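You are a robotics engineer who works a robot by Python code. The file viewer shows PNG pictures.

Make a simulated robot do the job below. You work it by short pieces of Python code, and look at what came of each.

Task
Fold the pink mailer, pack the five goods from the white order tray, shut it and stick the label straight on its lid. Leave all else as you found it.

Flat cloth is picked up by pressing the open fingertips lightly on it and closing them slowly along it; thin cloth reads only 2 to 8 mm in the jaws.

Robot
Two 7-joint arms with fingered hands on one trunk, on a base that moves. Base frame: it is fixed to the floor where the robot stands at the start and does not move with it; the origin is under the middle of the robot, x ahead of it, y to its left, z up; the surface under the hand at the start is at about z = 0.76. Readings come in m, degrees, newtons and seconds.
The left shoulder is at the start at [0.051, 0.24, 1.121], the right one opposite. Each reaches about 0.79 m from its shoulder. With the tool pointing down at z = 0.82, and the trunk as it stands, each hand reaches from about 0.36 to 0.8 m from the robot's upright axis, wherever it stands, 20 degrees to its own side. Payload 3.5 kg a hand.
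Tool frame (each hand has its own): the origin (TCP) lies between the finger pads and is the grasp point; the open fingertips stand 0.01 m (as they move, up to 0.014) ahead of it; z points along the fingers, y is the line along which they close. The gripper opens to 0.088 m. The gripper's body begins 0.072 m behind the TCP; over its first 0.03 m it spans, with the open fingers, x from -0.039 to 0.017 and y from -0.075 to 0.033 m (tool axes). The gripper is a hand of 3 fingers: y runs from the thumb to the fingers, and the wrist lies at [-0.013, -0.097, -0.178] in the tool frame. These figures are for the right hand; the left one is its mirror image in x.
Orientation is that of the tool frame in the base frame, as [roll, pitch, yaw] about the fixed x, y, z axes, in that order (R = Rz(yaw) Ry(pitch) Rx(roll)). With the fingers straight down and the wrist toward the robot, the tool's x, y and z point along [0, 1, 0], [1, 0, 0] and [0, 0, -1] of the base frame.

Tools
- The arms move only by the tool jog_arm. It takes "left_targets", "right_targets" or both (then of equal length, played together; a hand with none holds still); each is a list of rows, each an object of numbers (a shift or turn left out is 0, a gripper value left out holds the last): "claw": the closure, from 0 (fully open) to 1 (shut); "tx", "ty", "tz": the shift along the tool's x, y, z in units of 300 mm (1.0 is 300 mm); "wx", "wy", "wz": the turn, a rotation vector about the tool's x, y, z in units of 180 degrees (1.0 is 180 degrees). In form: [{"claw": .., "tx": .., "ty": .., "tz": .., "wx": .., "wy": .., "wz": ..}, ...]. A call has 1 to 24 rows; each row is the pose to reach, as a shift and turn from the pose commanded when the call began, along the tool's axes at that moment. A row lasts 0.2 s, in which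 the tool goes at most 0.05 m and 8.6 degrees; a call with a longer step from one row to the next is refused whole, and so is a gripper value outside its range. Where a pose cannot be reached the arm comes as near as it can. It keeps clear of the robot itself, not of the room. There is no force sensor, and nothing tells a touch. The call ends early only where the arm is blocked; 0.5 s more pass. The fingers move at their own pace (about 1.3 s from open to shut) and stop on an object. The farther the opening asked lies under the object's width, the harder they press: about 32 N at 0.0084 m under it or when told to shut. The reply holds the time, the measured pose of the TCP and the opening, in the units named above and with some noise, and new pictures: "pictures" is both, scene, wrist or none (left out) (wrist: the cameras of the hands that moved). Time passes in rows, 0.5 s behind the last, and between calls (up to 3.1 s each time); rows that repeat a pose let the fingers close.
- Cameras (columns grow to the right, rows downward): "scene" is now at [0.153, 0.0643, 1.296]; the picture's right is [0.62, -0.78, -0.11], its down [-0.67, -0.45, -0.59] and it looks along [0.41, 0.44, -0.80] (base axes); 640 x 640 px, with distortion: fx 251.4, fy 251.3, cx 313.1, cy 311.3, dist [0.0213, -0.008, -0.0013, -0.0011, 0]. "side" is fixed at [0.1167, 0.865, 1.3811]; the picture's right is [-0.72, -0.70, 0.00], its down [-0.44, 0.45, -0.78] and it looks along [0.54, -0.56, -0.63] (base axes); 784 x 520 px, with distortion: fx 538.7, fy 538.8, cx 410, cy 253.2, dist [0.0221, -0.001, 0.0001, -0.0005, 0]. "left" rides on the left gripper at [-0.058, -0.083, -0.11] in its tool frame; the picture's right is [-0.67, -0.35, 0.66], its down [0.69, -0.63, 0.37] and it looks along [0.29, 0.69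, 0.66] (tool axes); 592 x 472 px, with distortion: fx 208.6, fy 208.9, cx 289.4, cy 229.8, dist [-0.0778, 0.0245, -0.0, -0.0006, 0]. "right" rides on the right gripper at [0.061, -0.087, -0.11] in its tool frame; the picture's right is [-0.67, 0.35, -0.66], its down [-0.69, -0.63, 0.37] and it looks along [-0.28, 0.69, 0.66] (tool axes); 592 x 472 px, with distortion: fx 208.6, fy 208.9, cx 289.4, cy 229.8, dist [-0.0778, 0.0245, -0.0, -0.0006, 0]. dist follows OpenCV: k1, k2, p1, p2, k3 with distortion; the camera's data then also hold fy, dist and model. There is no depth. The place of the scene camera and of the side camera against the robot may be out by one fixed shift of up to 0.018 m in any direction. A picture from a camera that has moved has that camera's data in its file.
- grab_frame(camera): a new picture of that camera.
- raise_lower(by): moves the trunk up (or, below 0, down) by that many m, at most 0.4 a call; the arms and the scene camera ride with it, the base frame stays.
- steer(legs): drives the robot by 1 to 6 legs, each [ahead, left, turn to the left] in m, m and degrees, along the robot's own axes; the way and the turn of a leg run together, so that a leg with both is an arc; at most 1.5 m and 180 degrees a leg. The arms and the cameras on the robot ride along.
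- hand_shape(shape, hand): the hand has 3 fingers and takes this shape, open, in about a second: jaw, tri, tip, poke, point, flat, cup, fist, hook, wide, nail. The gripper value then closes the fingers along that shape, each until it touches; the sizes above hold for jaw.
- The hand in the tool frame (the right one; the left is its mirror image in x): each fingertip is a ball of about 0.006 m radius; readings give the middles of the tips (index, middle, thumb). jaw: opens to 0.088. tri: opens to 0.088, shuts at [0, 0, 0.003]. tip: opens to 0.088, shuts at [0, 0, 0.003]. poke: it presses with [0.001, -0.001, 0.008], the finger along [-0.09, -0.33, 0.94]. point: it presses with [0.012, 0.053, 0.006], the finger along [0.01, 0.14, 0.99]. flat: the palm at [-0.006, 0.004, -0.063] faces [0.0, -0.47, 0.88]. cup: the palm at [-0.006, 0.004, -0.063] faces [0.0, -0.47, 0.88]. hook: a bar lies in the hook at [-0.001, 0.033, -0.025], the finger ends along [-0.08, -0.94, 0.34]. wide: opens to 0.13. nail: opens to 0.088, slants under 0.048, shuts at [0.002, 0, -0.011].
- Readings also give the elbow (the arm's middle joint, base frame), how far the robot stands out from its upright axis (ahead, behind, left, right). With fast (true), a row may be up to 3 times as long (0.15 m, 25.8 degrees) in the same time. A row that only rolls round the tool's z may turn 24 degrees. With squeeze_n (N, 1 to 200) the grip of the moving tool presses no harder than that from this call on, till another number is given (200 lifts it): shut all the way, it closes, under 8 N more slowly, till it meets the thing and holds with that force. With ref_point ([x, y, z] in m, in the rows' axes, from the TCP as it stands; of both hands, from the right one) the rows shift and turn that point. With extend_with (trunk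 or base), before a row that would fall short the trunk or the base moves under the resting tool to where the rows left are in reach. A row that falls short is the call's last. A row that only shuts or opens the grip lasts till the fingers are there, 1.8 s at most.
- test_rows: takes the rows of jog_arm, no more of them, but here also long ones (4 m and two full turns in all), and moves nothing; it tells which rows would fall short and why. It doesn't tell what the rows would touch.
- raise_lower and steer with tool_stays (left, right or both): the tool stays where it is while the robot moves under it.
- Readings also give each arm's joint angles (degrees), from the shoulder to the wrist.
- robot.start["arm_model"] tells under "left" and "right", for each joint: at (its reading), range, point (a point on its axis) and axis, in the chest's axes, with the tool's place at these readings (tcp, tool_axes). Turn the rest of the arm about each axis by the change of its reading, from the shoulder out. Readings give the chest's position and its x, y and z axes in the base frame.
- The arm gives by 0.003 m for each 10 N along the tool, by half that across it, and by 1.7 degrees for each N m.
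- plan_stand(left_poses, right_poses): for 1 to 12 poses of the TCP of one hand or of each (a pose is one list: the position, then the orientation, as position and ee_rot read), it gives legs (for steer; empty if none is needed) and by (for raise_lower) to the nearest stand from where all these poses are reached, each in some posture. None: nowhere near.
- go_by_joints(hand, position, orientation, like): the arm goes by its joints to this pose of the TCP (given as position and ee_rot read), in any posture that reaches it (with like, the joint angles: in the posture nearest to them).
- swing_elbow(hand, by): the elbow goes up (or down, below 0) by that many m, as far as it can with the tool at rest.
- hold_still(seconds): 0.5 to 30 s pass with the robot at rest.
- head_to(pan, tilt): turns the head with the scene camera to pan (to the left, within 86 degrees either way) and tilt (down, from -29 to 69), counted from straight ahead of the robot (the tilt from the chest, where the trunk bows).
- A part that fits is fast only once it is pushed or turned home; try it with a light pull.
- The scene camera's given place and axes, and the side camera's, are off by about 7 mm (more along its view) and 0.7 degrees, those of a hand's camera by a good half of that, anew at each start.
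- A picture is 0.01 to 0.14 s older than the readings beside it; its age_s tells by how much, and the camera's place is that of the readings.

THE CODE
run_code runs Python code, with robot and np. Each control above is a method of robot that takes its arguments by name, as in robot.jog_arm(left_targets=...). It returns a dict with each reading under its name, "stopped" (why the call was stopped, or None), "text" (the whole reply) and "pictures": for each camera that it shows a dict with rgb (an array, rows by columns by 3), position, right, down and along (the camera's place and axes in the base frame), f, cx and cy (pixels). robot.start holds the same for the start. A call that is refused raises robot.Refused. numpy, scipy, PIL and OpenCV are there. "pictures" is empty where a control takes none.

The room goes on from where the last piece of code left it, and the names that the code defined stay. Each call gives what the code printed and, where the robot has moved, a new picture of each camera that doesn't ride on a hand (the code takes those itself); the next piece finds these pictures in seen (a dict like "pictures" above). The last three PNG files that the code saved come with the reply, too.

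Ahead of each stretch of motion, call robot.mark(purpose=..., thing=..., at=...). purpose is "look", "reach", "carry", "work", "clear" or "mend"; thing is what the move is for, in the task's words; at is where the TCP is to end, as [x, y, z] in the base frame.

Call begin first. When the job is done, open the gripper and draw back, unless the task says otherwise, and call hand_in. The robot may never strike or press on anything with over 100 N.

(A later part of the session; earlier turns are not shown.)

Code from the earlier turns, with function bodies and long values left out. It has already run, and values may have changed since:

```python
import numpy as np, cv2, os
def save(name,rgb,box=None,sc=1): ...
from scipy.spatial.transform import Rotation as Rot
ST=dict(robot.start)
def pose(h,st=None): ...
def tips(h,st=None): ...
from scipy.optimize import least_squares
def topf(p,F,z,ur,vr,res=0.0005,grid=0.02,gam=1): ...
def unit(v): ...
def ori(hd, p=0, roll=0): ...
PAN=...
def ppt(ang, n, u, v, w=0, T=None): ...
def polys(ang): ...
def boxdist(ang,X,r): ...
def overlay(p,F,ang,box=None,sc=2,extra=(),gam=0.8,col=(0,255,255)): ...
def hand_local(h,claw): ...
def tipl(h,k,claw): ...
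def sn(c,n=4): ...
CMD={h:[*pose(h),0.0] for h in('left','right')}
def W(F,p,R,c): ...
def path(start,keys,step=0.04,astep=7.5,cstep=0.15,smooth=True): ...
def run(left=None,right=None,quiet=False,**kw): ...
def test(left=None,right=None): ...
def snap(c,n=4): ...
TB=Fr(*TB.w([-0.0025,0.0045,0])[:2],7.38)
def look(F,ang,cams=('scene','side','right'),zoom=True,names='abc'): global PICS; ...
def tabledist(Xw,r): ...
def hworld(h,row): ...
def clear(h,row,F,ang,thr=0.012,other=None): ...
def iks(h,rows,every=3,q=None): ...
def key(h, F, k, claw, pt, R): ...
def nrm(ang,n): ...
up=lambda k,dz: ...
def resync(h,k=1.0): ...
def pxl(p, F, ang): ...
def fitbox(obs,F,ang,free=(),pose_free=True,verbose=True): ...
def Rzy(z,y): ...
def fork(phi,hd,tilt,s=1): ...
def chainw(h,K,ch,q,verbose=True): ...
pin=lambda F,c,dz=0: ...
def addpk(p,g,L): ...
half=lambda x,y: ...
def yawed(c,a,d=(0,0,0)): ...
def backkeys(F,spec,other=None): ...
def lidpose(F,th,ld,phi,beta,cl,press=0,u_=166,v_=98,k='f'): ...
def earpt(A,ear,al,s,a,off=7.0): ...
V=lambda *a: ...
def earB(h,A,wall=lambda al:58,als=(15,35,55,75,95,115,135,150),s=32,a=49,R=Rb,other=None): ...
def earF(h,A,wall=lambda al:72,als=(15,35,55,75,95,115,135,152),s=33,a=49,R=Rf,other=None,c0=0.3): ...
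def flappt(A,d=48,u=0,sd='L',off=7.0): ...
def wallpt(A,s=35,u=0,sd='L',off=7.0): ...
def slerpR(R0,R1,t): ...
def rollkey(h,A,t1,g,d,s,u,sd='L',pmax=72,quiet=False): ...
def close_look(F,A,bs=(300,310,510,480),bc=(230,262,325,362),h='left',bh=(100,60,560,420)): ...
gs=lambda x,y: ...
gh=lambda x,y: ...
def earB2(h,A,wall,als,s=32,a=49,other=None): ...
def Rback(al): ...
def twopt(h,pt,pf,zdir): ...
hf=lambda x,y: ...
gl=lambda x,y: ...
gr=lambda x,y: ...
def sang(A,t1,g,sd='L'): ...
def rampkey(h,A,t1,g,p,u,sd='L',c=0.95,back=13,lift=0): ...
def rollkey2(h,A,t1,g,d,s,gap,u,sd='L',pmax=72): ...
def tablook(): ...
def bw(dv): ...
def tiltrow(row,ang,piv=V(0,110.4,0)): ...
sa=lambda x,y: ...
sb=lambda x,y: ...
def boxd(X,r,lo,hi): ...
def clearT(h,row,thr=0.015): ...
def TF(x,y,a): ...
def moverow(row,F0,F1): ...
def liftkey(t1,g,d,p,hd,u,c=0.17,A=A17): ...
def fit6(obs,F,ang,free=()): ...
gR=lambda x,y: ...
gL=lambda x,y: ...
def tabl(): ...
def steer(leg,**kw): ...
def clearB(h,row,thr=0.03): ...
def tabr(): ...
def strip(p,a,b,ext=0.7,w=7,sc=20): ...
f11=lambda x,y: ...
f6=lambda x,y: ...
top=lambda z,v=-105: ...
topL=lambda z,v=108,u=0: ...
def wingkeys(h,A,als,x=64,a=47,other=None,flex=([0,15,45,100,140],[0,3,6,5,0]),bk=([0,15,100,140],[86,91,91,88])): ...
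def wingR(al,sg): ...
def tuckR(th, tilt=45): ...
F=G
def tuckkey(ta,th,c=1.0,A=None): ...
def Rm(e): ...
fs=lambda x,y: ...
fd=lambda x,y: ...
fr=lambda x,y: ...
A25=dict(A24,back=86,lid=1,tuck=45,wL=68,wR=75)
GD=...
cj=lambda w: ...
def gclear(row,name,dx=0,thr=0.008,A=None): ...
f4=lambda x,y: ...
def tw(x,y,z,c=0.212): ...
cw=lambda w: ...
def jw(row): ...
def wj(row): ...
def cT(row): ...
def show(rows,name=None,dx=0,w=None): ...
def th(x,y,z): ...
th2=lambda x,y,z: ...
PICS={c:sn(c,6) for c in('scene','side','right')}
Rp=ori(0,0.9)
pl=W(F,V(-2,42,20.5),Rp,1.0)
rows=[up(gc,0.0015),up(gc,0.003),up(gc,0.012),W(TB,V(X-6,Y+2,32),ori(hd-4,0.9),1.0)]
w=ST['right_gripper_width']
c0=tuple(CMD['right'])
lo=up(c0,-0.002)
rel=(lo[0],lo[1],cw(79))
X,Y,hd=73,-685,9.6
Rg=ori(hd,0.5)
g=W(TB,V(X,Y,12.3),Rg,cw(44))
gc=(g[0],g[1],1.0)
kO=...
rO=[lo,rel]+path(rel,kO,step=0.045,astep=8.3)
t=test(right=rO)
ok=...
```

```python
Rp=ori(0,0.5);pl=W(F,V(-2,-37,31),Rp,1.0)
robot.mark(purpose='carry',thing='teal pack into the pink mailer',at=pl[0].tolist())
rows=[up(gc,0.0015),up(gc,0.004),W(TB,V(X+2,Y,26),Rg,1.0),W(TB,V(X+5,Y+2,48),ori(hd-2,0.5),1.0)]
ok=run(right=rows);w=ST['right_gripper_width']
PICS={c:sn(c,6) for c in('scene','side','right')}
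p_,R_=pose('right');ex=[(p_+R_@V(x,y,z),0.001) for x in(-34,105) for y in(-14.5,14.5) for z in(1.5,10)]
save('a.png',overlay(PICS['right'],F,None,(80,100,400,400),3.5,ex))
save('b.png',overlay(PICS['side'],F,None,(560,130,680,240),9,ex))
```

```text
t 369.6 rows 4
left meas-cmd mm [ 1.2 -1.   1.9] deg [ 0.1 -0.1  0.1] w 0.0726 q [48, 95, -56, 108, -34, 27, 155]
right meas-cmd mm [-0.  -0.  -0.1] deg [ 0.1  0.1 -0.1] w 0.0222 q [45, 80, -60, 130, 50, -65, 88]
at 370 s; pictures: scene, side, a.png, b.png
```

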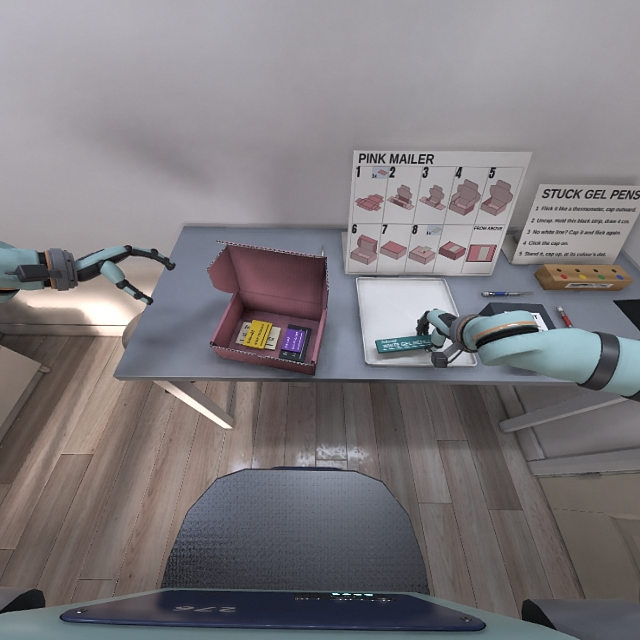

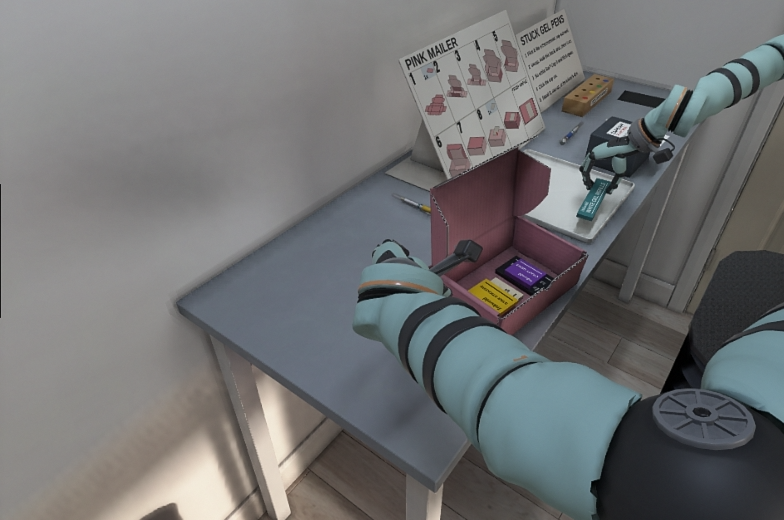

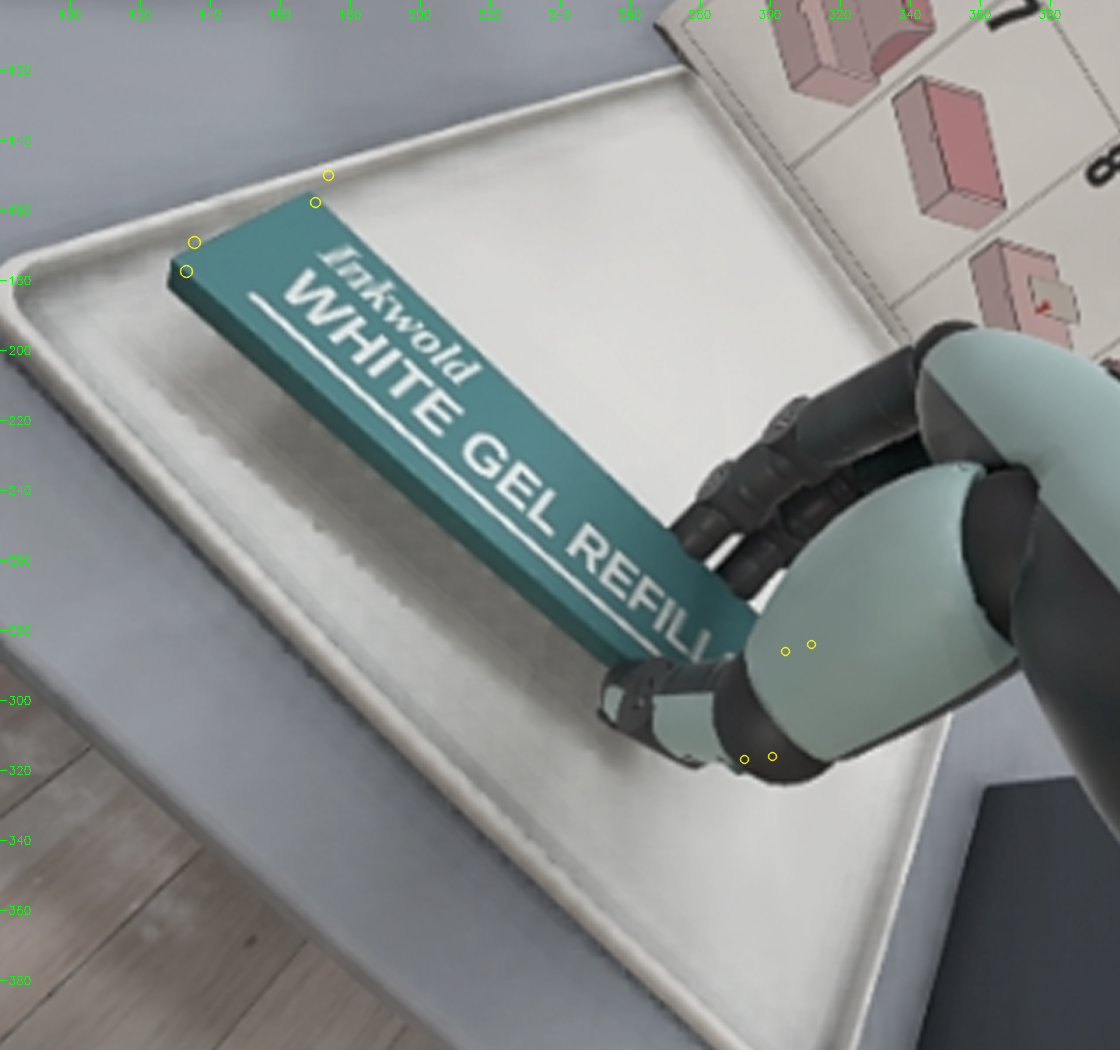

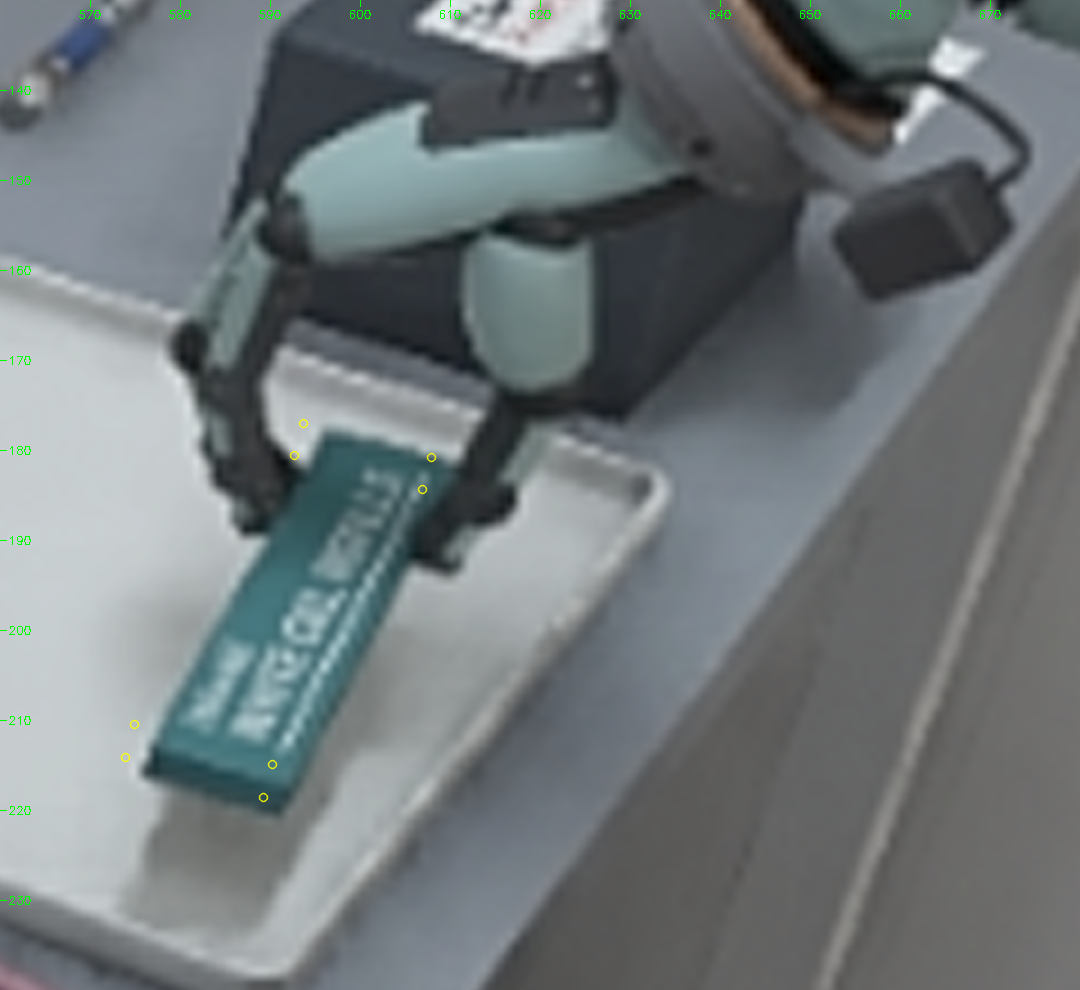

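```python
pl=W(F,V(0,-37,31.5),Rp,1.0)
kC=[W(TB,V(84,-665,88),ori(3,0),1.0),W(F,V(-8,-240,106),ori(9,0),1.0),W(F,V(-32,-150,107),ori(3,0.5),1.0),W(F,V(-32,-85,104),Rp,1.0),W(F,V(-10,-42,92),Rp,1.0)+(0.035,),up(pl,0.03)+(0.03,),up(pl,0.01)+(0.018,),pl+(0.008,)]
rC=path(tuple(CMD['right']),kC,step=0.042,astep=8.3)
show(rC,'teal',dx=36,w=29);t=test(right=rC)
if 'every row' in t['text']:
    ok=run(right=rC);print(np.round(F.l(tips('right'))*1000,1))
look(F,A25,['right','left','side'])
```

```text
every row is in reach
right fingertips at the last pose, as now bent (base frame): [[0.474, 0.233, 0.79], [0.473, 0.218, 0.79], [0.437, 0.23, 0.789]]
t 373.0 rows 12
left meas-cmd mm [-0.7 -0.7  1.3] deg [ 0.1 -0.1  0.1] w 0.0726 q [48, 95, -56, 108, -34, 27, 155]
right meas-cmd mm [-0.6 -0.9  1.7] deg [0.  0.2 0.1] w 0.0219 q [73, 19, -77, 101, 69, -122, 146]
[[ 14.1 -33.1  30.4]
 [ 14.7 -47.7  30.3]
 [-23.  -39.   30.5]]
at 373 s; pictures: scene, side, a.png, b.png, c.png
```

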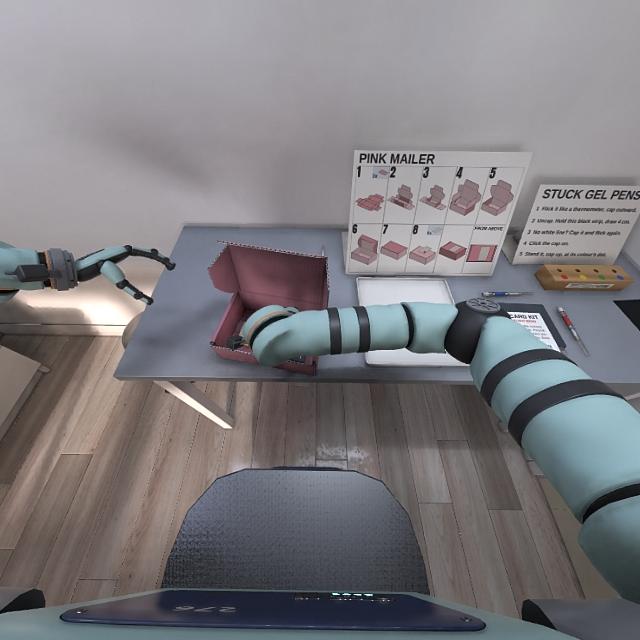

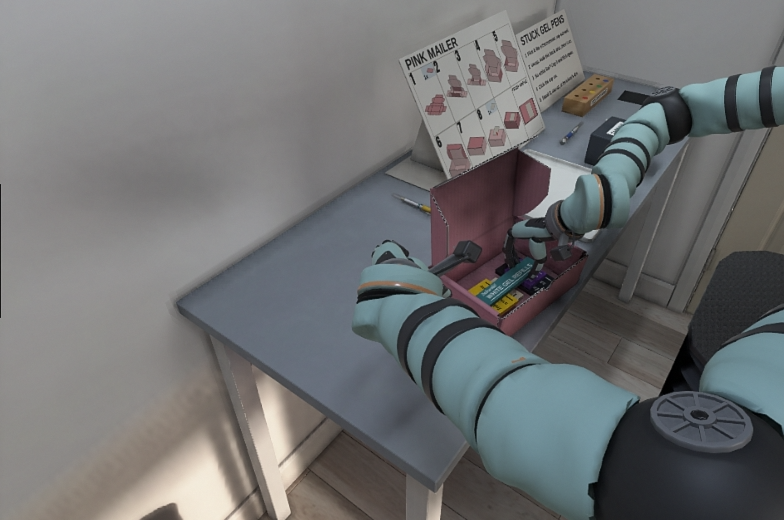

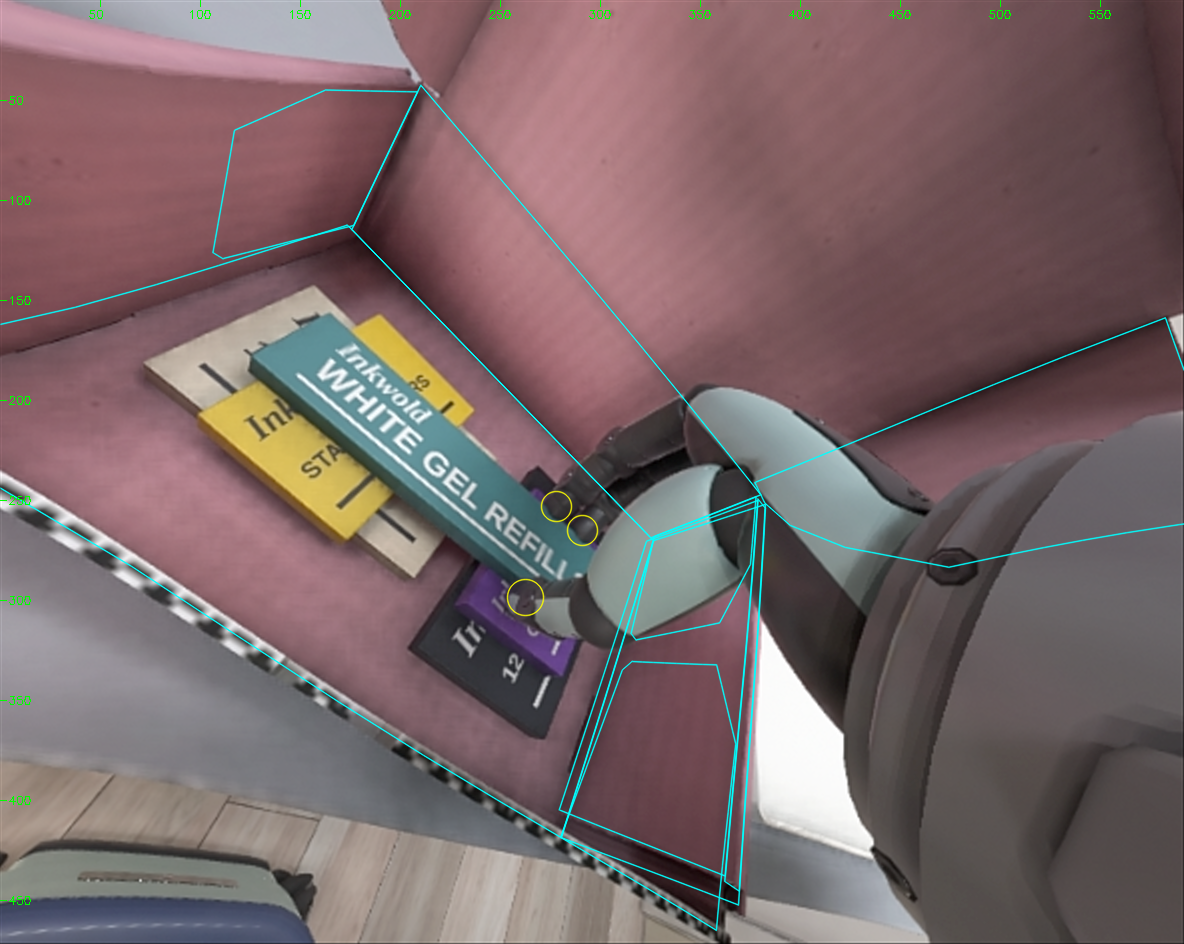

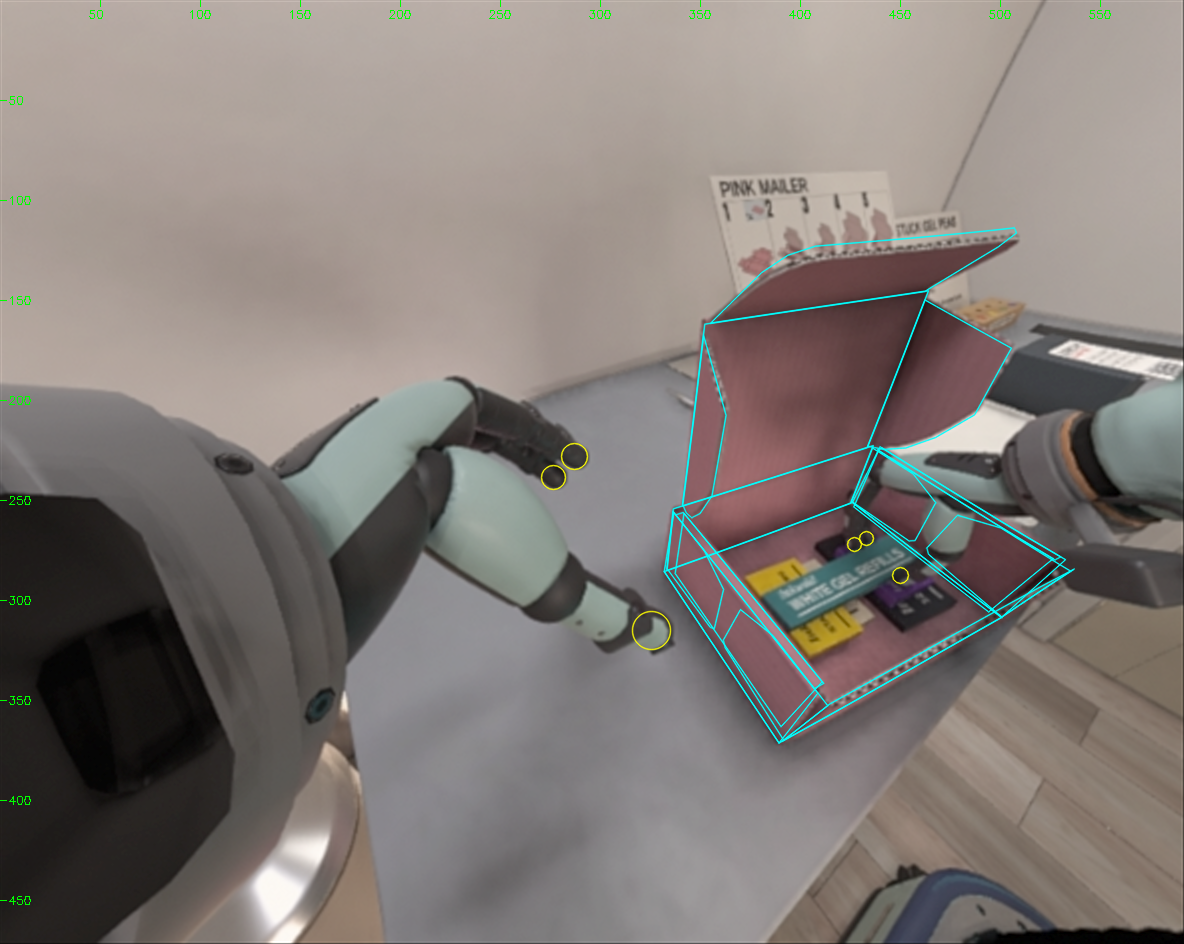

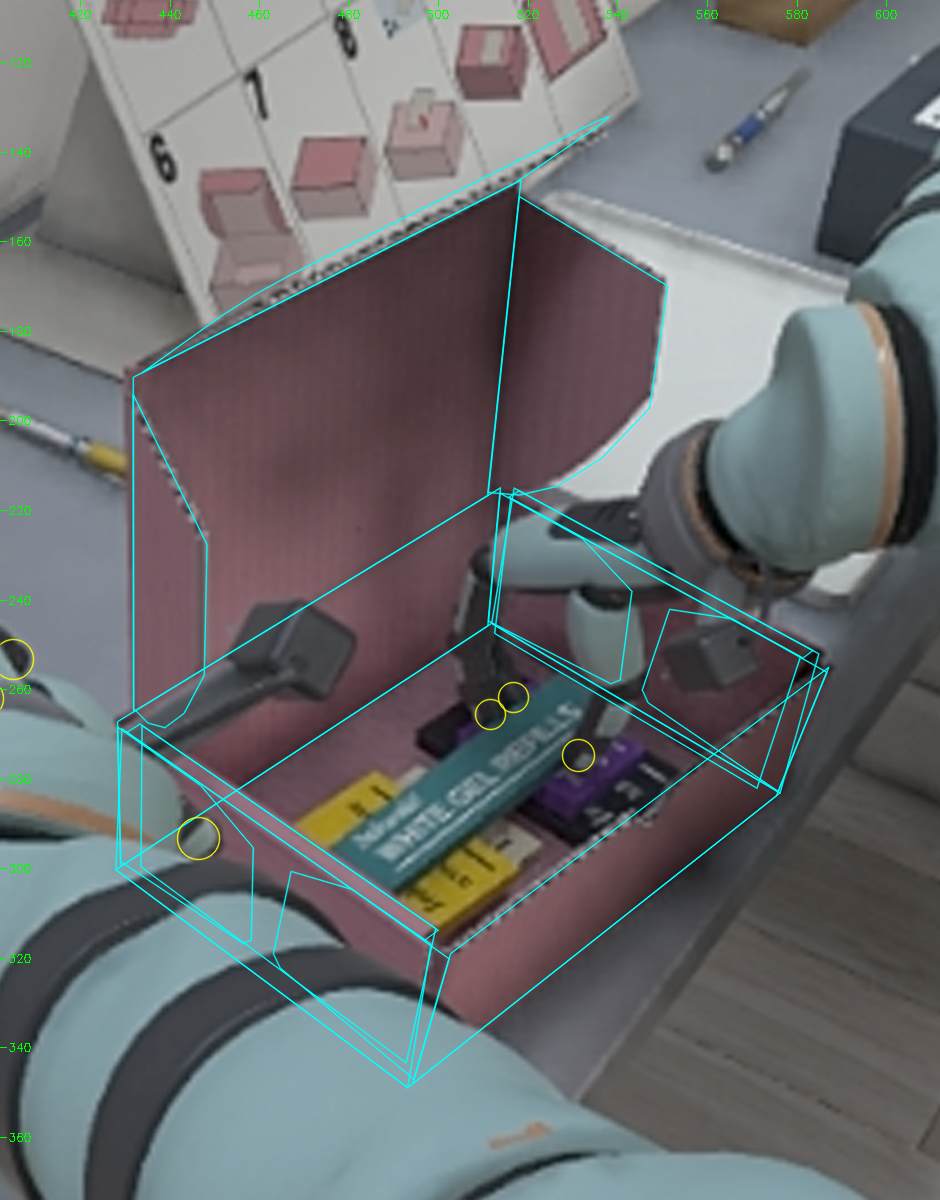

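```python
P2={c:sn(c,8) for c in('scene','side','left','right')}
# hand model with the wide opening
_hl=hand_local if '_hl' not in globals() else _hl
def hand_wide(w): # w opening in mm
    if w<=87.5: return _hl('right',cj(w))
    X,r,nm=_hl('right',0.0);X=X.copy();an=np.radians((w-87.5)/42*19.5)
    for parts,piv,sg in((('idx','mid'),V(0,27,-62),1),(('thb',),V(0,-20,-72),-1)):
        m=np.isin(nm,parts);d=X[m]-piv;a_=an*sg*(1 if sg>0 else 0.9)
        X[m]=piv+np.c_[d[:,0],d[:,1]*np.cos(a_)+d[:,2]*np.sin(a_),-d[:,1]*np.sin(a_)+d[:,2]*np.cos(a_)]
    return X,r,nm
def tipw(k,w):
    X,r,nm=hand_wide(w);t={n:X[nm==n][-1] for n in('idx','mid','thb')};return (t['idx']+t['mid'])/2 if k=='f' else t['thb']
print(tipw('f',129)*1000,tipw('t',129)*1000,tipw('f',102)*1000,tipw('t',102)*1000)
def clearw(row,A,thr=0.006,other=None):
    X,r,nm=hand_wide(130*(1-row[2]));X=row[0]+X@row[1].T;D=boxdist(A,F.l(X),r)
    if other is not None:
        X2,r2,_=hworld('left',other);D['other']=(np.linalg.norm(X[:,None]-X2[None],axis=-1)-r2[None]).min(1)-r-0.02
    return ', '.join('%s/%s %.0f'%(pt,n,d[nm==pt].min()*1000) for n,d in D.items() for pt in np.unique(nm) if d[nm==pt].min()<thr)
def AL(th_,ta,bk=91): return dict(A25,back=bk,lid=180-th_-bk,tuck=ta,wL=float(np.interp(th_,[60,80,93],[88,82,68])),wR=float(np.interp(th_,[60,80,93],[88,83,75])))
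VC=-5
def fkey(A,d,pitch,w,gap=7):
    R=ori(0,pitch);pt=ppt(A,'lid',275.5-d,VC,-gap);return (F.w(pt-R@tipw('f',w)),F.R@R,cw(w))
def ckey(A,d,e,gap=7):
    pf=ppt(A,'lid',275.5-d,VC,-7);pt=ppt(A,'tuck',275.5+e,VC,-gap);D=pf-pt;w=np.linalg.norm(D)*1000-12
    dl=tipw('f',w)-tipw('t',w);pitch=np.degrees(np.arctan2(D[2],D[0])+np.arctan2(dl[2],dl[1]))
    return fkey(A,d,pitch,w),pitch,w
Rh=tuckR(0);dl=tipl('left','i',0.2)-tipl('left','t',0.2);Rh=Rh@Rot.align_vectors([[0,1,0]],[unit(dl)])[0].as_matrix()
holdW=key('left',F,'i',0.2,V(27,109,75),Rh)
X_,r_,nm_=hworld('left',holdW);print([np.round(F.l(X_[nm_==n][-1])*1000,1) for n in('idx','mid','thb')])
for th_,ta,bk,d,pi,w in[(93,47,86,10,8,108),(80,47,91,12,6,108),(65,47,91,14,2,108),(50,47,91,16,-4,108),(42,47,91,18,-9,104),(36,47,91,20,-12,88),(36,47,91,20,-10,62)]:
    A=AL(th_,ta,bk);k=fkey(A,d,pi,w);print(th_,ta,np.round(F.l(k[0])*1000),clearw(k,A,other=holdW),'|',clear('left',up(holdW,0.005),F,A,0.008))
for th_,ta in[(36,50),(35,65),(33,80),(31,92),(28,103),(22,102)]:
    A=AL(th_,ta);k,pi,w=ckey(A,22,44);print(th_,ta,np.round(F.l(k[0])*1000),round(pi),round(w),'tip',np.round(ppt(A,'tuck',339,0)*1000),clearw(k,A,other=holdW),'|',clear('left',up(holdW,0.005),F,A,0.008))
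print(np.round(ppt(A25,'front',-138.5,0)*1000),PAN['front'][3],PAN['tL'][3],np.round(polys(A25)['tL']*1000))
```

```text
[-2.         69.52371407 -8.5375483 ] [  0.         -70.39474322 -11.2598168 ] [-2.         56.90606208 -0.58235229] [  0.         -57.53765866  -2.5743262 ]
[array([ 27., 109.,  75.]), array([ 27. , 118.4,  64.5]), array([-55., 109.,  75.])]
93 47 [ 30.  -3. 185.] idx/lid -8, mid/lid -1, idx/tuck -8, mid/tuck -3, palm/tuck -8 | mid/eBL 6, thb/eFL 7, idx/wL 7, idx/sL 3, mid/sL 2, thb/sL 3, idx/tL 3, mid/tL 2, thb/tL 3, idx/iL 5, thb/iL 5
80 47 [ -5.  -3. 185.] idx/lid -6, mid/lid 1, idx/tuck -6, mid/tuck 2 | mid/eBL 6, thb/eFL 7, idx/wL 1, idx/sL 3, mid/sL 2, thb/sL 3, idx/tL 3, mid/tL 2, thb/tL 3, idx/iL 5, thb/iL 5
65 47 [-36.  -3. 179.] idx/lid -2, mid/lid 0, idx/tuck -2, mid/tuck 6 | mid/eBL 6, thb/eFL 7, idx/wL 1, idx/sL 3, mid/sL 2, thb/sL 3, idx/tL 3, mid/tL 2, thb/tL 3, idx/iL 5, thb/iL 5
50 47 [-63.  -3. 168.] idx/lid -0, mid/lid 0, idx/tuck 4 | mid/eBL 6, thb/eFL 7, idx/wL 2, idx/sL 3, mid/sL 2, thb/sL 3, idx/tL 3, mid/tL 2, thb/tL 3, idx/iL 5, thb/iL 5
42 47 [-72.  -3. 162.] idx/lid 0, mid/lid -0 | mid/eBL 6, thb/eFL 7, idx/wL 2, idx/sL 3, mid/sL 2, thb/sL 3, idx/tL 3, mid/tL 2, thb/tL 3, idx/iL 5, thb/iL 5
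36 47 [-69.  -3. 156.] idx/lid 0, mid/lid -0 | mid/eBL 6, thb/eFL 7, idx/wL 2, thb/wL 2, idx/sL 3, mid/sL 2, thb/sL 3, idx/tL 3, mid/tL 2, thb/tL 3, idx/iL 5, thb/iL 5
36 47 [-57.  -3. 152.] idx/lid 0, mid/lid -0 | mid/eBL 6, thb/eFL 7, idx/wL 2, thb/wL 2, idx/sL 3, mid/sL 2, thb/sL 3, idx/tL 3, mid/tL 2, thb/tL 3, idx/iL 5, thb/iL 5
36 50 [-52.  -3. 146.] -2 54 tip [-103.    0.  134.] idx/lid 0, mid/lid -0, thb/tuck 0 | mid/eBL 6, thb/eFL 7, idx/wL 2, thb/wL 2, idx/sL 3, mid/sL 2, thb/sL 3, idx/tL 3, mid/tL 2, thb/tL 3, idx/iL 5, thb/iL 5
35 65 [-53.  -3. 138.] 9 52 tip [-98.   0. 116.] idx/lid 0, mid/lid -0, thb/tuck 0 | mid/eBL 6, thb/eFL 7, idx/wL 2, thb/wL 1, idx/sL 3, mid/sL 2, thb/sL 3, idx/tL 3, mid/tL 2, thb/tL 3, idx/iL 5, thb/iL 5
33 80 [-53.  -3. 129.] 21 49 tip [-89.   0.  97.] idx/lid -0, mid/lid 0, thb/tuck 0 | mid/eBL 6, thb/eFL 7, idx/wL 3, thb/wL 1, idx/sL 3, mid/sL 2, thb/sL 3, idx/tL 3, mid/tL 2, thb/tL 3, idx/iL 5, thb/iL 5
31 92 [-52.  -3. 122.] 32 46 tip [-79.   0.  84.] idx/lid -0, mid/lid 0, thb/tuck 0 | mid/eBL 6, thb/eFL 7, idx/wL 3, thb/wL 1, idx/sL 3, mid/sL 2, thb/sL 3, idx/tL 3, mid/tL 2, thb/tL 3, idx/iL 5, thb/iL 5
28 103 [-51.  -3. 113.] 43 43 tip [-68.   0.  72.] idx/lid -0, mid/lid 0, thb/tuck 0 | idx/lid 7, mid/eBL 6, thb/eFL 7, idx/wL 3, thb/wL 1, idx/sL 3, mid/sL 2, thb/sL 3, idx/tL 3, mid/tL 2, thb/tL 3, idx/iL 5, thb/iL 5
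22 102 [-55.  -3. 100.] 48 43 tip [-69.   0.  58.] thb/front 3, idx/lid -0, mid/lid 0, thb/tuck 0 | idx/lid 4, mid/eBL 6, thb/eFL 7, idx/wL 3, thb/wL 2, idx/sL 3, mid/sL 2, thb/sL 3, idx/tL 3, mid/tL 2, thb/tL 3, idx/iL 5, thb/iL 5
[-77.   0.  69.] [(-138.5, -107), (-70.5, -107), (-70.5, 107), (-138.5, 107)] [(-68, 178.5), (68, 178.5), (68, 185), (-68, 185)] [[-68. 110.  70.]
 [ 68. 110.  70.]
 [ 68. 103.  70.]
 [-68. 103.  70.]]
at 373 s; pictures: none, as the robot has not moved
```

```python
def fit_key(A,d,pitch,w,extra=0):
    for gap in np.arange(6.5,30,0.5):
        k=fkey(A,d,pitch,w,gap);X,r,nm=hand_wide(w);m=np.isin(nm,['idx','mid']);D=boxdist(A,F.l(k[0]+X[m]@k[1].T),r[m])
        if min(D['lid'].min(),D['tuck'].min())>-0.0003: break
    return fkey(A,d,pitch,w,gap+extra),gap
K1=[]
for th_,bk,d,pi,w,ex_ in[(93,86,13,-8,100,7),(88,90,14,-8,100,0),(75,91,15,-8,100,0),(62,91,16,-8,102,0),(50,91,17,-9,102,0),(42,91,19,-11,98,0),(36,91,21,-12,84,0),(36,91,22,-9,62,0)]:
    A=AL(th_,48,bk);k,gap=fit_key(A,d,pi,w,ex_);K1.append(k);print(th_,gap,np.round(F.l(k[0])*1000),clearw(k,A,0.01,other=holdW))
K2=[ckey(AL(a,b),22,44)[0] for a,b in[(36,52),(35,65),(33,80),(31,92),(28,103),(22,102)]]
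c0=tuple(CMD['right']);lo=up(c0,-0.002);rel=(lo[0],lo[1],cw(40))
kU=[up(rel,0.03)+(0.028,),W(F,V(-18,-28,125),ori(0,0),cw(44)),W(F,V(-34,-12,215),ori(0,-4),cw(60)),W(F,V(-26,-4,268),ori(0,-8),cw(84)),W(F,V(8,-3,268),ori(0,-8),cw(100))+(0.035,),W(F,F.l(K1[0][0])+V(-4,0,42),ori(0,-8),cw(100))+(0.035,),K1[0]+(0.025,)]
rU=[lo,rel]+path(rel,kU,step=0.045)
A0=AL(93,48,86)
for i,r_ in enumerate(rU): print(i,np.round(F.l(r_[0])*1000),round(130*(1-r_[2])),clearw(r_,A0,0.012,other=holdW))
r1=path(K1[0],K1[1:],step=0.016);r2=path(K1[-1],K2,step=0.012,astep=6)
cl=tuple(CMD['left'])
kL=[(holdW[0]+F.R@V(-8,32,36),holdW[1],0.2),up(holdW,0.016)+(0.022,),holdW+(0.008,)]
rL=path(cl,kL,step=0.035)
for r_ in rL: print(np.round(F.l(r_[0])*1000),clear('left',r_,F,A0,0.008))
t=test(right=rU+r1+r2,left=rL);q=iks('right',rU+r1+r2,4);q=iks('left',rL,3)
```

```text
93 12.5 [ 46.  -3. 199.] idx/lid 6, idx/tuck 6, thb/tuck -2
88 11.5 [ 22.  -3. 200.] idx/lid 0, mid/lid 5, idx/tuck 0, mid/tuck 8, thb/tuck 3
75 8.0 [-10.  -3. 197.] idx/lid -0, mid/lid 1, idx/tuck -0, mid/tuck 8, thb/tuck 7
62 7.0 [-38.  -3. 186.] idx/lid -0, mid/lid 0, idx/tuck 2, mid/tuck 9
50 7.0 [-59.  -3. 174.] idx/lid -0, mid/lid 0, idx/tuck 6
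42 7.0 [-68.  -3. 164.] idx/lid 0, mid/lid -0, idx/tuck 9
36 7.0 [-67.  -3. 155.] idx/lid 0, mid/lid -0
36 7.0 [-55.  -3. 151.] idx/lid 0, mid/lid -0, thb/tuck 9
0 [  0. -37.  29.] 0 
1 [  0. -37.  29.] 40 
2 [  0. -37.  56.] 40 
3 [ -9. -33.  96.] 42 
4 [-21. -26. 140.] 46 
5 [-31. -18. 183.] 52 
6 [-34. -10. 227.] 63 
7 [-26.  -4. 268.] 84 mid/tuck 11
8 [  8.  -3. 268.] 100 
9 [ 38.  -3. 248.] 100 
10 [ 44.  -3. 224.] 100 
11 [ 46.  -3. 199.] 100 idx/lid 6, idx/tuck 6, thb/tuck -2
[-17. 182. 144.] 
[-21. 160. 123.] 
[-21. 140. 108.] 
[-16. 119.  97.] idx/wL 4
[-14. 112.  88.] idx/wL 3, mid/sL 5, mid/tL 5
[-14. 112.  81.] mid/eBL 6, thb/eFL 8, idx/wL 6, idx/sL 4, mid/sL 2, thb/sL 4, idx/tL 4, mid/tL 2, thb/tL 4, idx/iL 6, thb/iL 6
[-14. 112.  74.] idx/eBL 4, mid/eBL 4, thb/eFL 2, idx/sL -2, mid/sL 2, thb/sL -2, idx/tL -2, mid/tL 3, thb/tL -2, idx/iL 1, thb/iL 1
right hand would fall short: row 20, 21, 22, 23, 24 (row 20: the arm would meet the robot's body; short by 0.008 m and 10.0 degrees; another posture of the arm reaches the last pose; with extend_with the robot looks for a place from which the rows are in reach)
left fingertips at the last pose, as now bent (base frame): [[0.494, 0.372, 0.835], [0.495, 0.382, 0.826], [0.411, 0.377, 0.835]]
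right fingertips at the last pose, as now bent (base frame): [[0.418, 0.27, 0.87], [0.417, 0.255, 0.87], [0.393, 0.266, 0.843]]
  ik 0 0.1 [73, 18, -78, 99, 68, -120, 145]
  ik 4 0.0 [84, 19, -70, 107, 96, -140, 160]
  ik 8 0.0 [99, 19, -57, 93, 117, -145, 152]
  ik 12 0.0 [86, 14, -53, 91, 100, -144, 143]
  ik 16 0.0 [89, 16, -61, 101, 110, -145, 160]
  ik 20 0.0 [86, 14, -65, 104, 109, -143, 164]
  ik 24 0.1 [129, 10, -108, 108, 97, -94, 169]
  ik 26 8.3 [167, -20, -130, 104, 106, -50, 169]
  ik 27 22.0 [167, -20, -129, 104, 108, -55, 169]
  ik 28 38.2 [167, -20, -128, 104, 109, -59, 169]
  ik 29 54.8 [167, -20, -127, 104, 109, -63, 169]
  ik 30 72.1 [167, -20, -126, 104, 110, -66, 169]
  ik 31 90.6 [167, -20, -125, 104, 109, -68, 169]
  ik 0 0.1 [50, 93, -62, 111, -39, 21, 163]
  ik 3 0.0 [77, 85, -99, 116, -30, 1, 169]
  ik 6 0.0 [73, 82, -96, 114, -30, -1, 168]
at 373 s; pictures: scene, side
```

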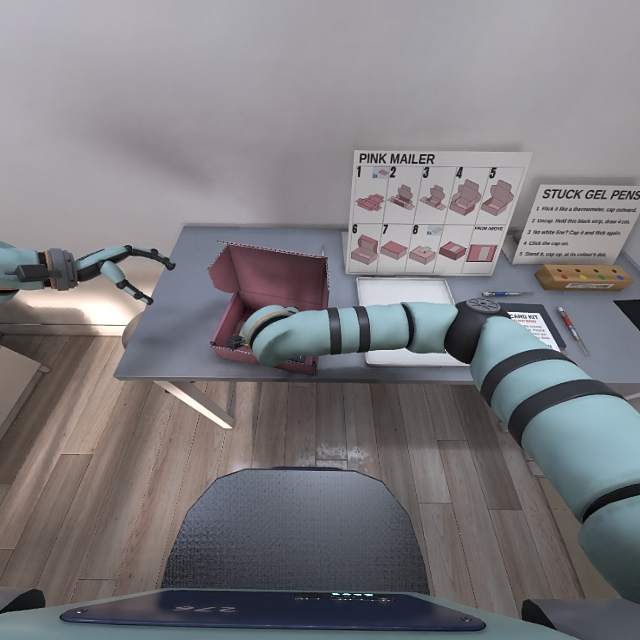

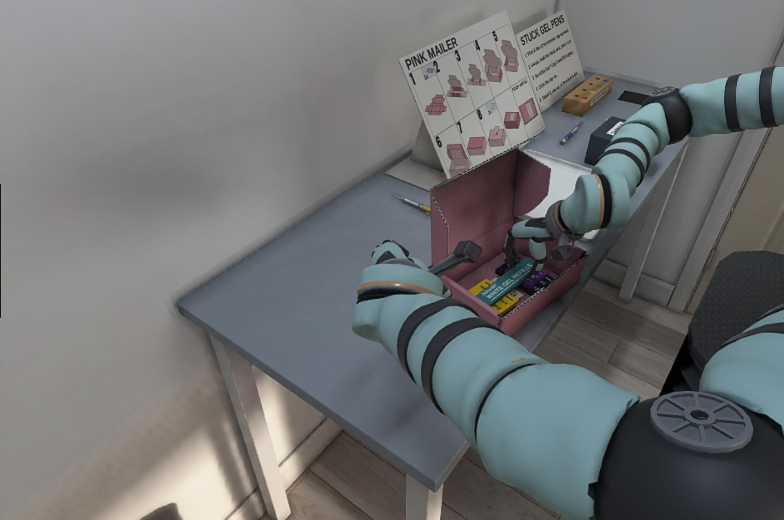

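```python
def oriT(p,tilt):
    y=np.array([np.cos(np.radians(p)),0,np.sin(np.radians(p))]);d=np.array([np.sin(np.radians(p)),0,-np.cos(np.radians(p))])
    return Rzy(d*np.sin(np.radians(tilt))+np.array([0,1,0])*np.cos(np.radians(tilt)),y)
def tipw(k,w):
    X,r,nm=hand_wide(w);t={n:X[nm==n][-1] for n in('idx','mid','thb')};return {'f':(t['idx']+t['mid'])/2,'t':t['thb'],'m':t['mid'],'i':t['idx']}[k]
def fkey(A,d,pitch,w,gap=7,tilt=90):
    R=oriT(pitch,tilt);pt=ppt(A,'lid',275.5-d,VC,-gap);return (F.w(pt-R@tipw('m',w)),F.R@R,cw(w))
def fit_key(A,d,pitch,w,extra=0,tilt=90):
    for gap in np.arange(6.5,30,0.5):
        k=fkey(A,d,pitch,w,gap,tilt);X,r,nm=hand_wide(w);m=np.isin(nm,['idx','mid']);D=boxdist(A,F.l(k[0]+X[m]@k[1].T),r[m])
        if min(D['lid'].min(),D['tuck'].min())>-0.0003: break
    return fkey(A,d,pitch,w,gap+extra,tilt),gap
def ckey(A,d,e,tilt,gap=7,fg=7):
    pf=ppt(A,'lid',275.5-d,VC,-fg);pt=ppt(A,'tuck',275.5+e,VC,-gap)
    def f(x):
        k=fkey(A,d,x[0],x[1],fg,tilt);t=F.l(k[0]+k[1]@tipw('t',x[1]));return (t-pt)[[0,2]]*1000
    so=least_squares(f,[20,50],diff_step=1e-3);return fkey(A,d,so.x[0],so.x[1],fg,tilt),so.x[0],so.x[1]
VC=-15
K1=[]
for th_,bk,d,pi,w,ex_,ti in[(93,86,15,-10,104,7,80),(88,90,16,-10,104,0,80),(75,91,17,-10,104,0,76),(62,91,18,-10,104,0,70),(50,91,20,-12,104,0,63),(42,91,22,-14,98,0,57),(36,91,24,-16,84,0,53),(36,91,24,-13,62,0,50)]:
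    A=AL(th_,48,bk);k,gap=fit_key(A,d,pi,w,ex_,ti);K1.append(k);print(th_,gap,np.round(F.l(k[0])*1000),clearw(k,A,0.01,other=holdW))
K2=[]
for a,b in[(36,52),(35,65),(33,80),(31,92),(28,103),(22,102)]:
    A=AL(a,b);k,pi,w=ckey(A,24,44,50);K2.append(k);print(a,b,np.round(F.l(k[0])*1000),round(pi),round(w),clearw(k,A,0.008,other=holdW))
R8=oriT(-10,80)
kU=[up(rel,0.03)+(0.028,),W(F,V(-18,-28,125),ori(0,0),cw(44)),W(F,V(-34,-14,215),slerpR(ori(0,0),R8,0.6),cw(60)),W(F,V(-28,-6,272),R8,cw(88)),W(F,V(6,-5,272),R8,cw(104))+(0.035,),W(F,F.l(K1[0][0])+V(-3,0,42),R8,cw(104))+(0.035,),K1[0]+(0.025,)]
rU=[lo,rel]+path(rel,kU,step=0.045)
for i,r_ in enumerate(rU): print(i,np.round(F.l(r_[0])*1000),round(130*(1-r_[2])),clearw(r_,A0,0.012,other=holdW))
r1=path(K1[0],K1[1:],step=0.016);r2=path(K1[-1],K2,step=0.012,astep=6)
t=test(right=rU+r1+r2,left=rL);q=iks('right',rU+r1+r2,4)
```

```text
93 12.5 [ 44.  -6. 201.] idx/lid 6, idx/tuck 6, thb/tuck -0
88 11.0 [ 20.  -6. 201.] idx/lid -0, mid/lid 4, idx/tuck -0, mid/tuck 8, thb/tuck 5
75 7.0 [-12.  -6. 198.] idx/lid 0, mid/lid -0, idx/tuck 0, mid/tuck 7, thb/tuck 9
62 7.0 [-38.  -6. 190.] idx/lid 3, mid/lid 0, idx/tuck 5
50 7.0 [-57.  -7. 179.] idx/lid 5, mid/lid 0, idx/tuck 10
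42 7.0 [-64.  -8. 170.] idx/lid 7, mid/lid 0
36 7.0 [-62. -10. 162.] idx/lid 8, mid/lid -0
36 7.0 [-52. -10. 157.] idx/lid 9, mid/lid 0
36 52 [-52. -10. 147.] 3 55 idx/lid 7, mid/lid -0, thb/tuck 0
35 65 [-53. -10. 140.] 13 53 idx/lid 6, mid/lid 0, thb/tuck 0
33 80 [-53. -10. 131.] 25 50 idx/lid 5, mid/lid 0, thb/tuck -0
31 92 [-52. -10. 123.] 35 46 idx/lid 3, mid/lid -0, thb/tuck 0
28 103 [-52. -10. 114.] 47 43 idx/lid 2, mid/lid 0, idx/tuck 8, thb/tuck 0
22 102 [-56. -10. 101.] 52 43 thb/front 3, idx/lid 2, mid/lid 0, idx/tuck 8, thb/tuck -0
0 [  0. -37.  29.] 0 
1 [  0. -37.  29.] 40 
2 [  0. -37.  54.] 40 
3 [ -7. -34.  90.] 41 
4 [-19. -27. 131.] 45 
5 [-29. -21. 172.] 50 
6 [-34. -15. 211.] 59 
7 [-32.  -8. 256.] 75 
8 [-21.  -6. 272.] 94 idx/tuck 7, mid/tuck 4
9 [ 14.  -5. 270.] 104 
10 [ 40.  -6. 246.] 104 
11 [ 43.  -6. 224.] 104 
12 [ 44.  -6. 201.] 104 idx/lid 6, idx/tuck 6, thb/tuck -0
every row is in reach
left fingertips at the last pose, as now bent (base frame): [[0.494, 0.372, 0.835], [0.495, 0.382, 0.826], [0.411, 0.377, 0.835]]
right fingertips at the last pose, as now bent (base frame): [[0.413, 0.264, 0.875], [0.42, 0.252, 0.869], [0.393, 0.261, 0.843]]
  ik 0 0.1 [73, 18, -78, 99, 68, -120, 145]
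  ik 4 0.0 [83, 19, -70, 107, 93, -139, 158]
  ik 8 0.0 [96, 23, -54, 104, 115, -138, 158]
  ik 12 0.0 [80, 18, -48, 95, 91, -133, 137]
  ik 16 0.0 [79, 19, -52, 108, 96, -136, 153]
  ik 20 0.0 [62, 20, -51, 124, 76, -125, 156]
  ik 24 0.0 [54, 22, -56, 128, 48, -111, 145]
  ik 28 0.0 [53, 24, -72, 128, 17, -106, 145]
  ik 32 0.0 [55, 24, -87, 120, -10, -105, 150]
  ik 34 0.0 [55, 23, -93, 114, -21, -107, 153]
at 373 s; pictures: scene, side
```

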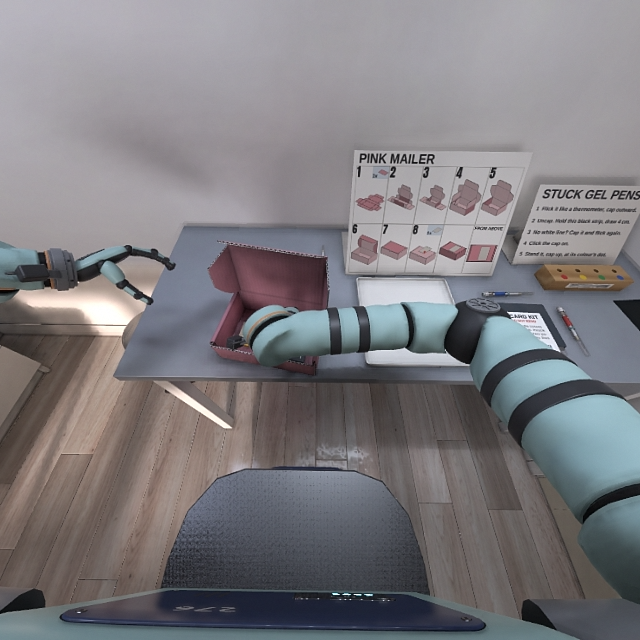

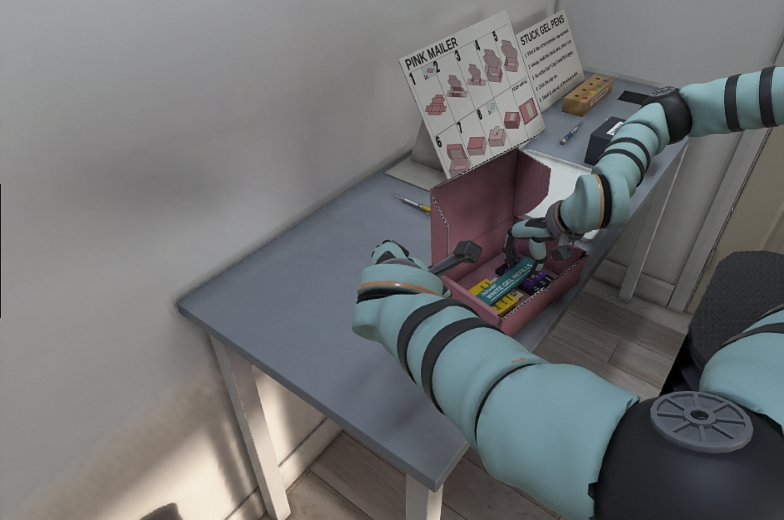

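```python
kU=[up(rel,0.03)+(0.028,),W(F,V(-18,-28,125),ori(0,0),cw(44)),W(F,V(-36,-14,215),slerpR(ori(0,0),R8,0.6),cw(60)),W(F,V(-30,-6,278),R8,cw(88)),W(F,V(8,-5,278),R8,cw(104))+(0.035,),W(F,F.l(K1[0][0])+V(-1,0,42),R8,cw(104))+(0.035,),(K1[0][0]+F.R@V(2,0,2),)+K1[0][1:]+(0.025,)]
rU=[lo,rel]+path(rel,kU,step=0.045)
print([(i,clearw(r_,A0,0.012,other=holdW)) for i,r_ in enumerate(rU) if clearw(r_,A0,0.012,other=holdW)])
hv=(holdW[0]+F.R@V(0,2,13),holdW[1],0.2)
rL=path(cl,[(holdW[0]+F.R@V(-8,36,38),holdW[1],0.2),hv+(0.02,)],step=0.03);rL=[cl]*(len(rU)-len(rL))+rL
robot.mark(purpose='reach',thing='lid of the pink mailer (left hand goes to steady the side wall)',at=rU[-1][0].tolist())
ok=run(left=rL,right=rU)
print(np.round(F.l(tips('left'))*1000,1),np.round(F.l(tips('right'))*1000,1))
look(F,A0,['scene','left','right'])
```

```text
[(13, 'idx/lid 9, idx/tuck 9, thb/tuck -1')]
t 377.1 rows 14
left meas-cmd mm [ 0.7 -0.   1.7] deg [ 0.  -0.2 -0. ] w 0.0726 q [77, 83, -99, 116, -34, -1, 174]
right meas-cmd mm [-0.2 -0.7  0.1] deg [ 0.1  0.  -0. ] w 0.0994 q [85, 22, -54, 96, 94, -126, 137]
[[ 26.9 110.3  89.5]
 [ 27.5 120.3  78.3]
 [-55.6 110.3  87.7]] [[ 99.4  -1.8 193.7]
 [102.9 -15.2 191.8]
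 [-11.6  -7.3 216. ]]
at 377 s; pictures: scene, side, a.png, b.png, c.png
```

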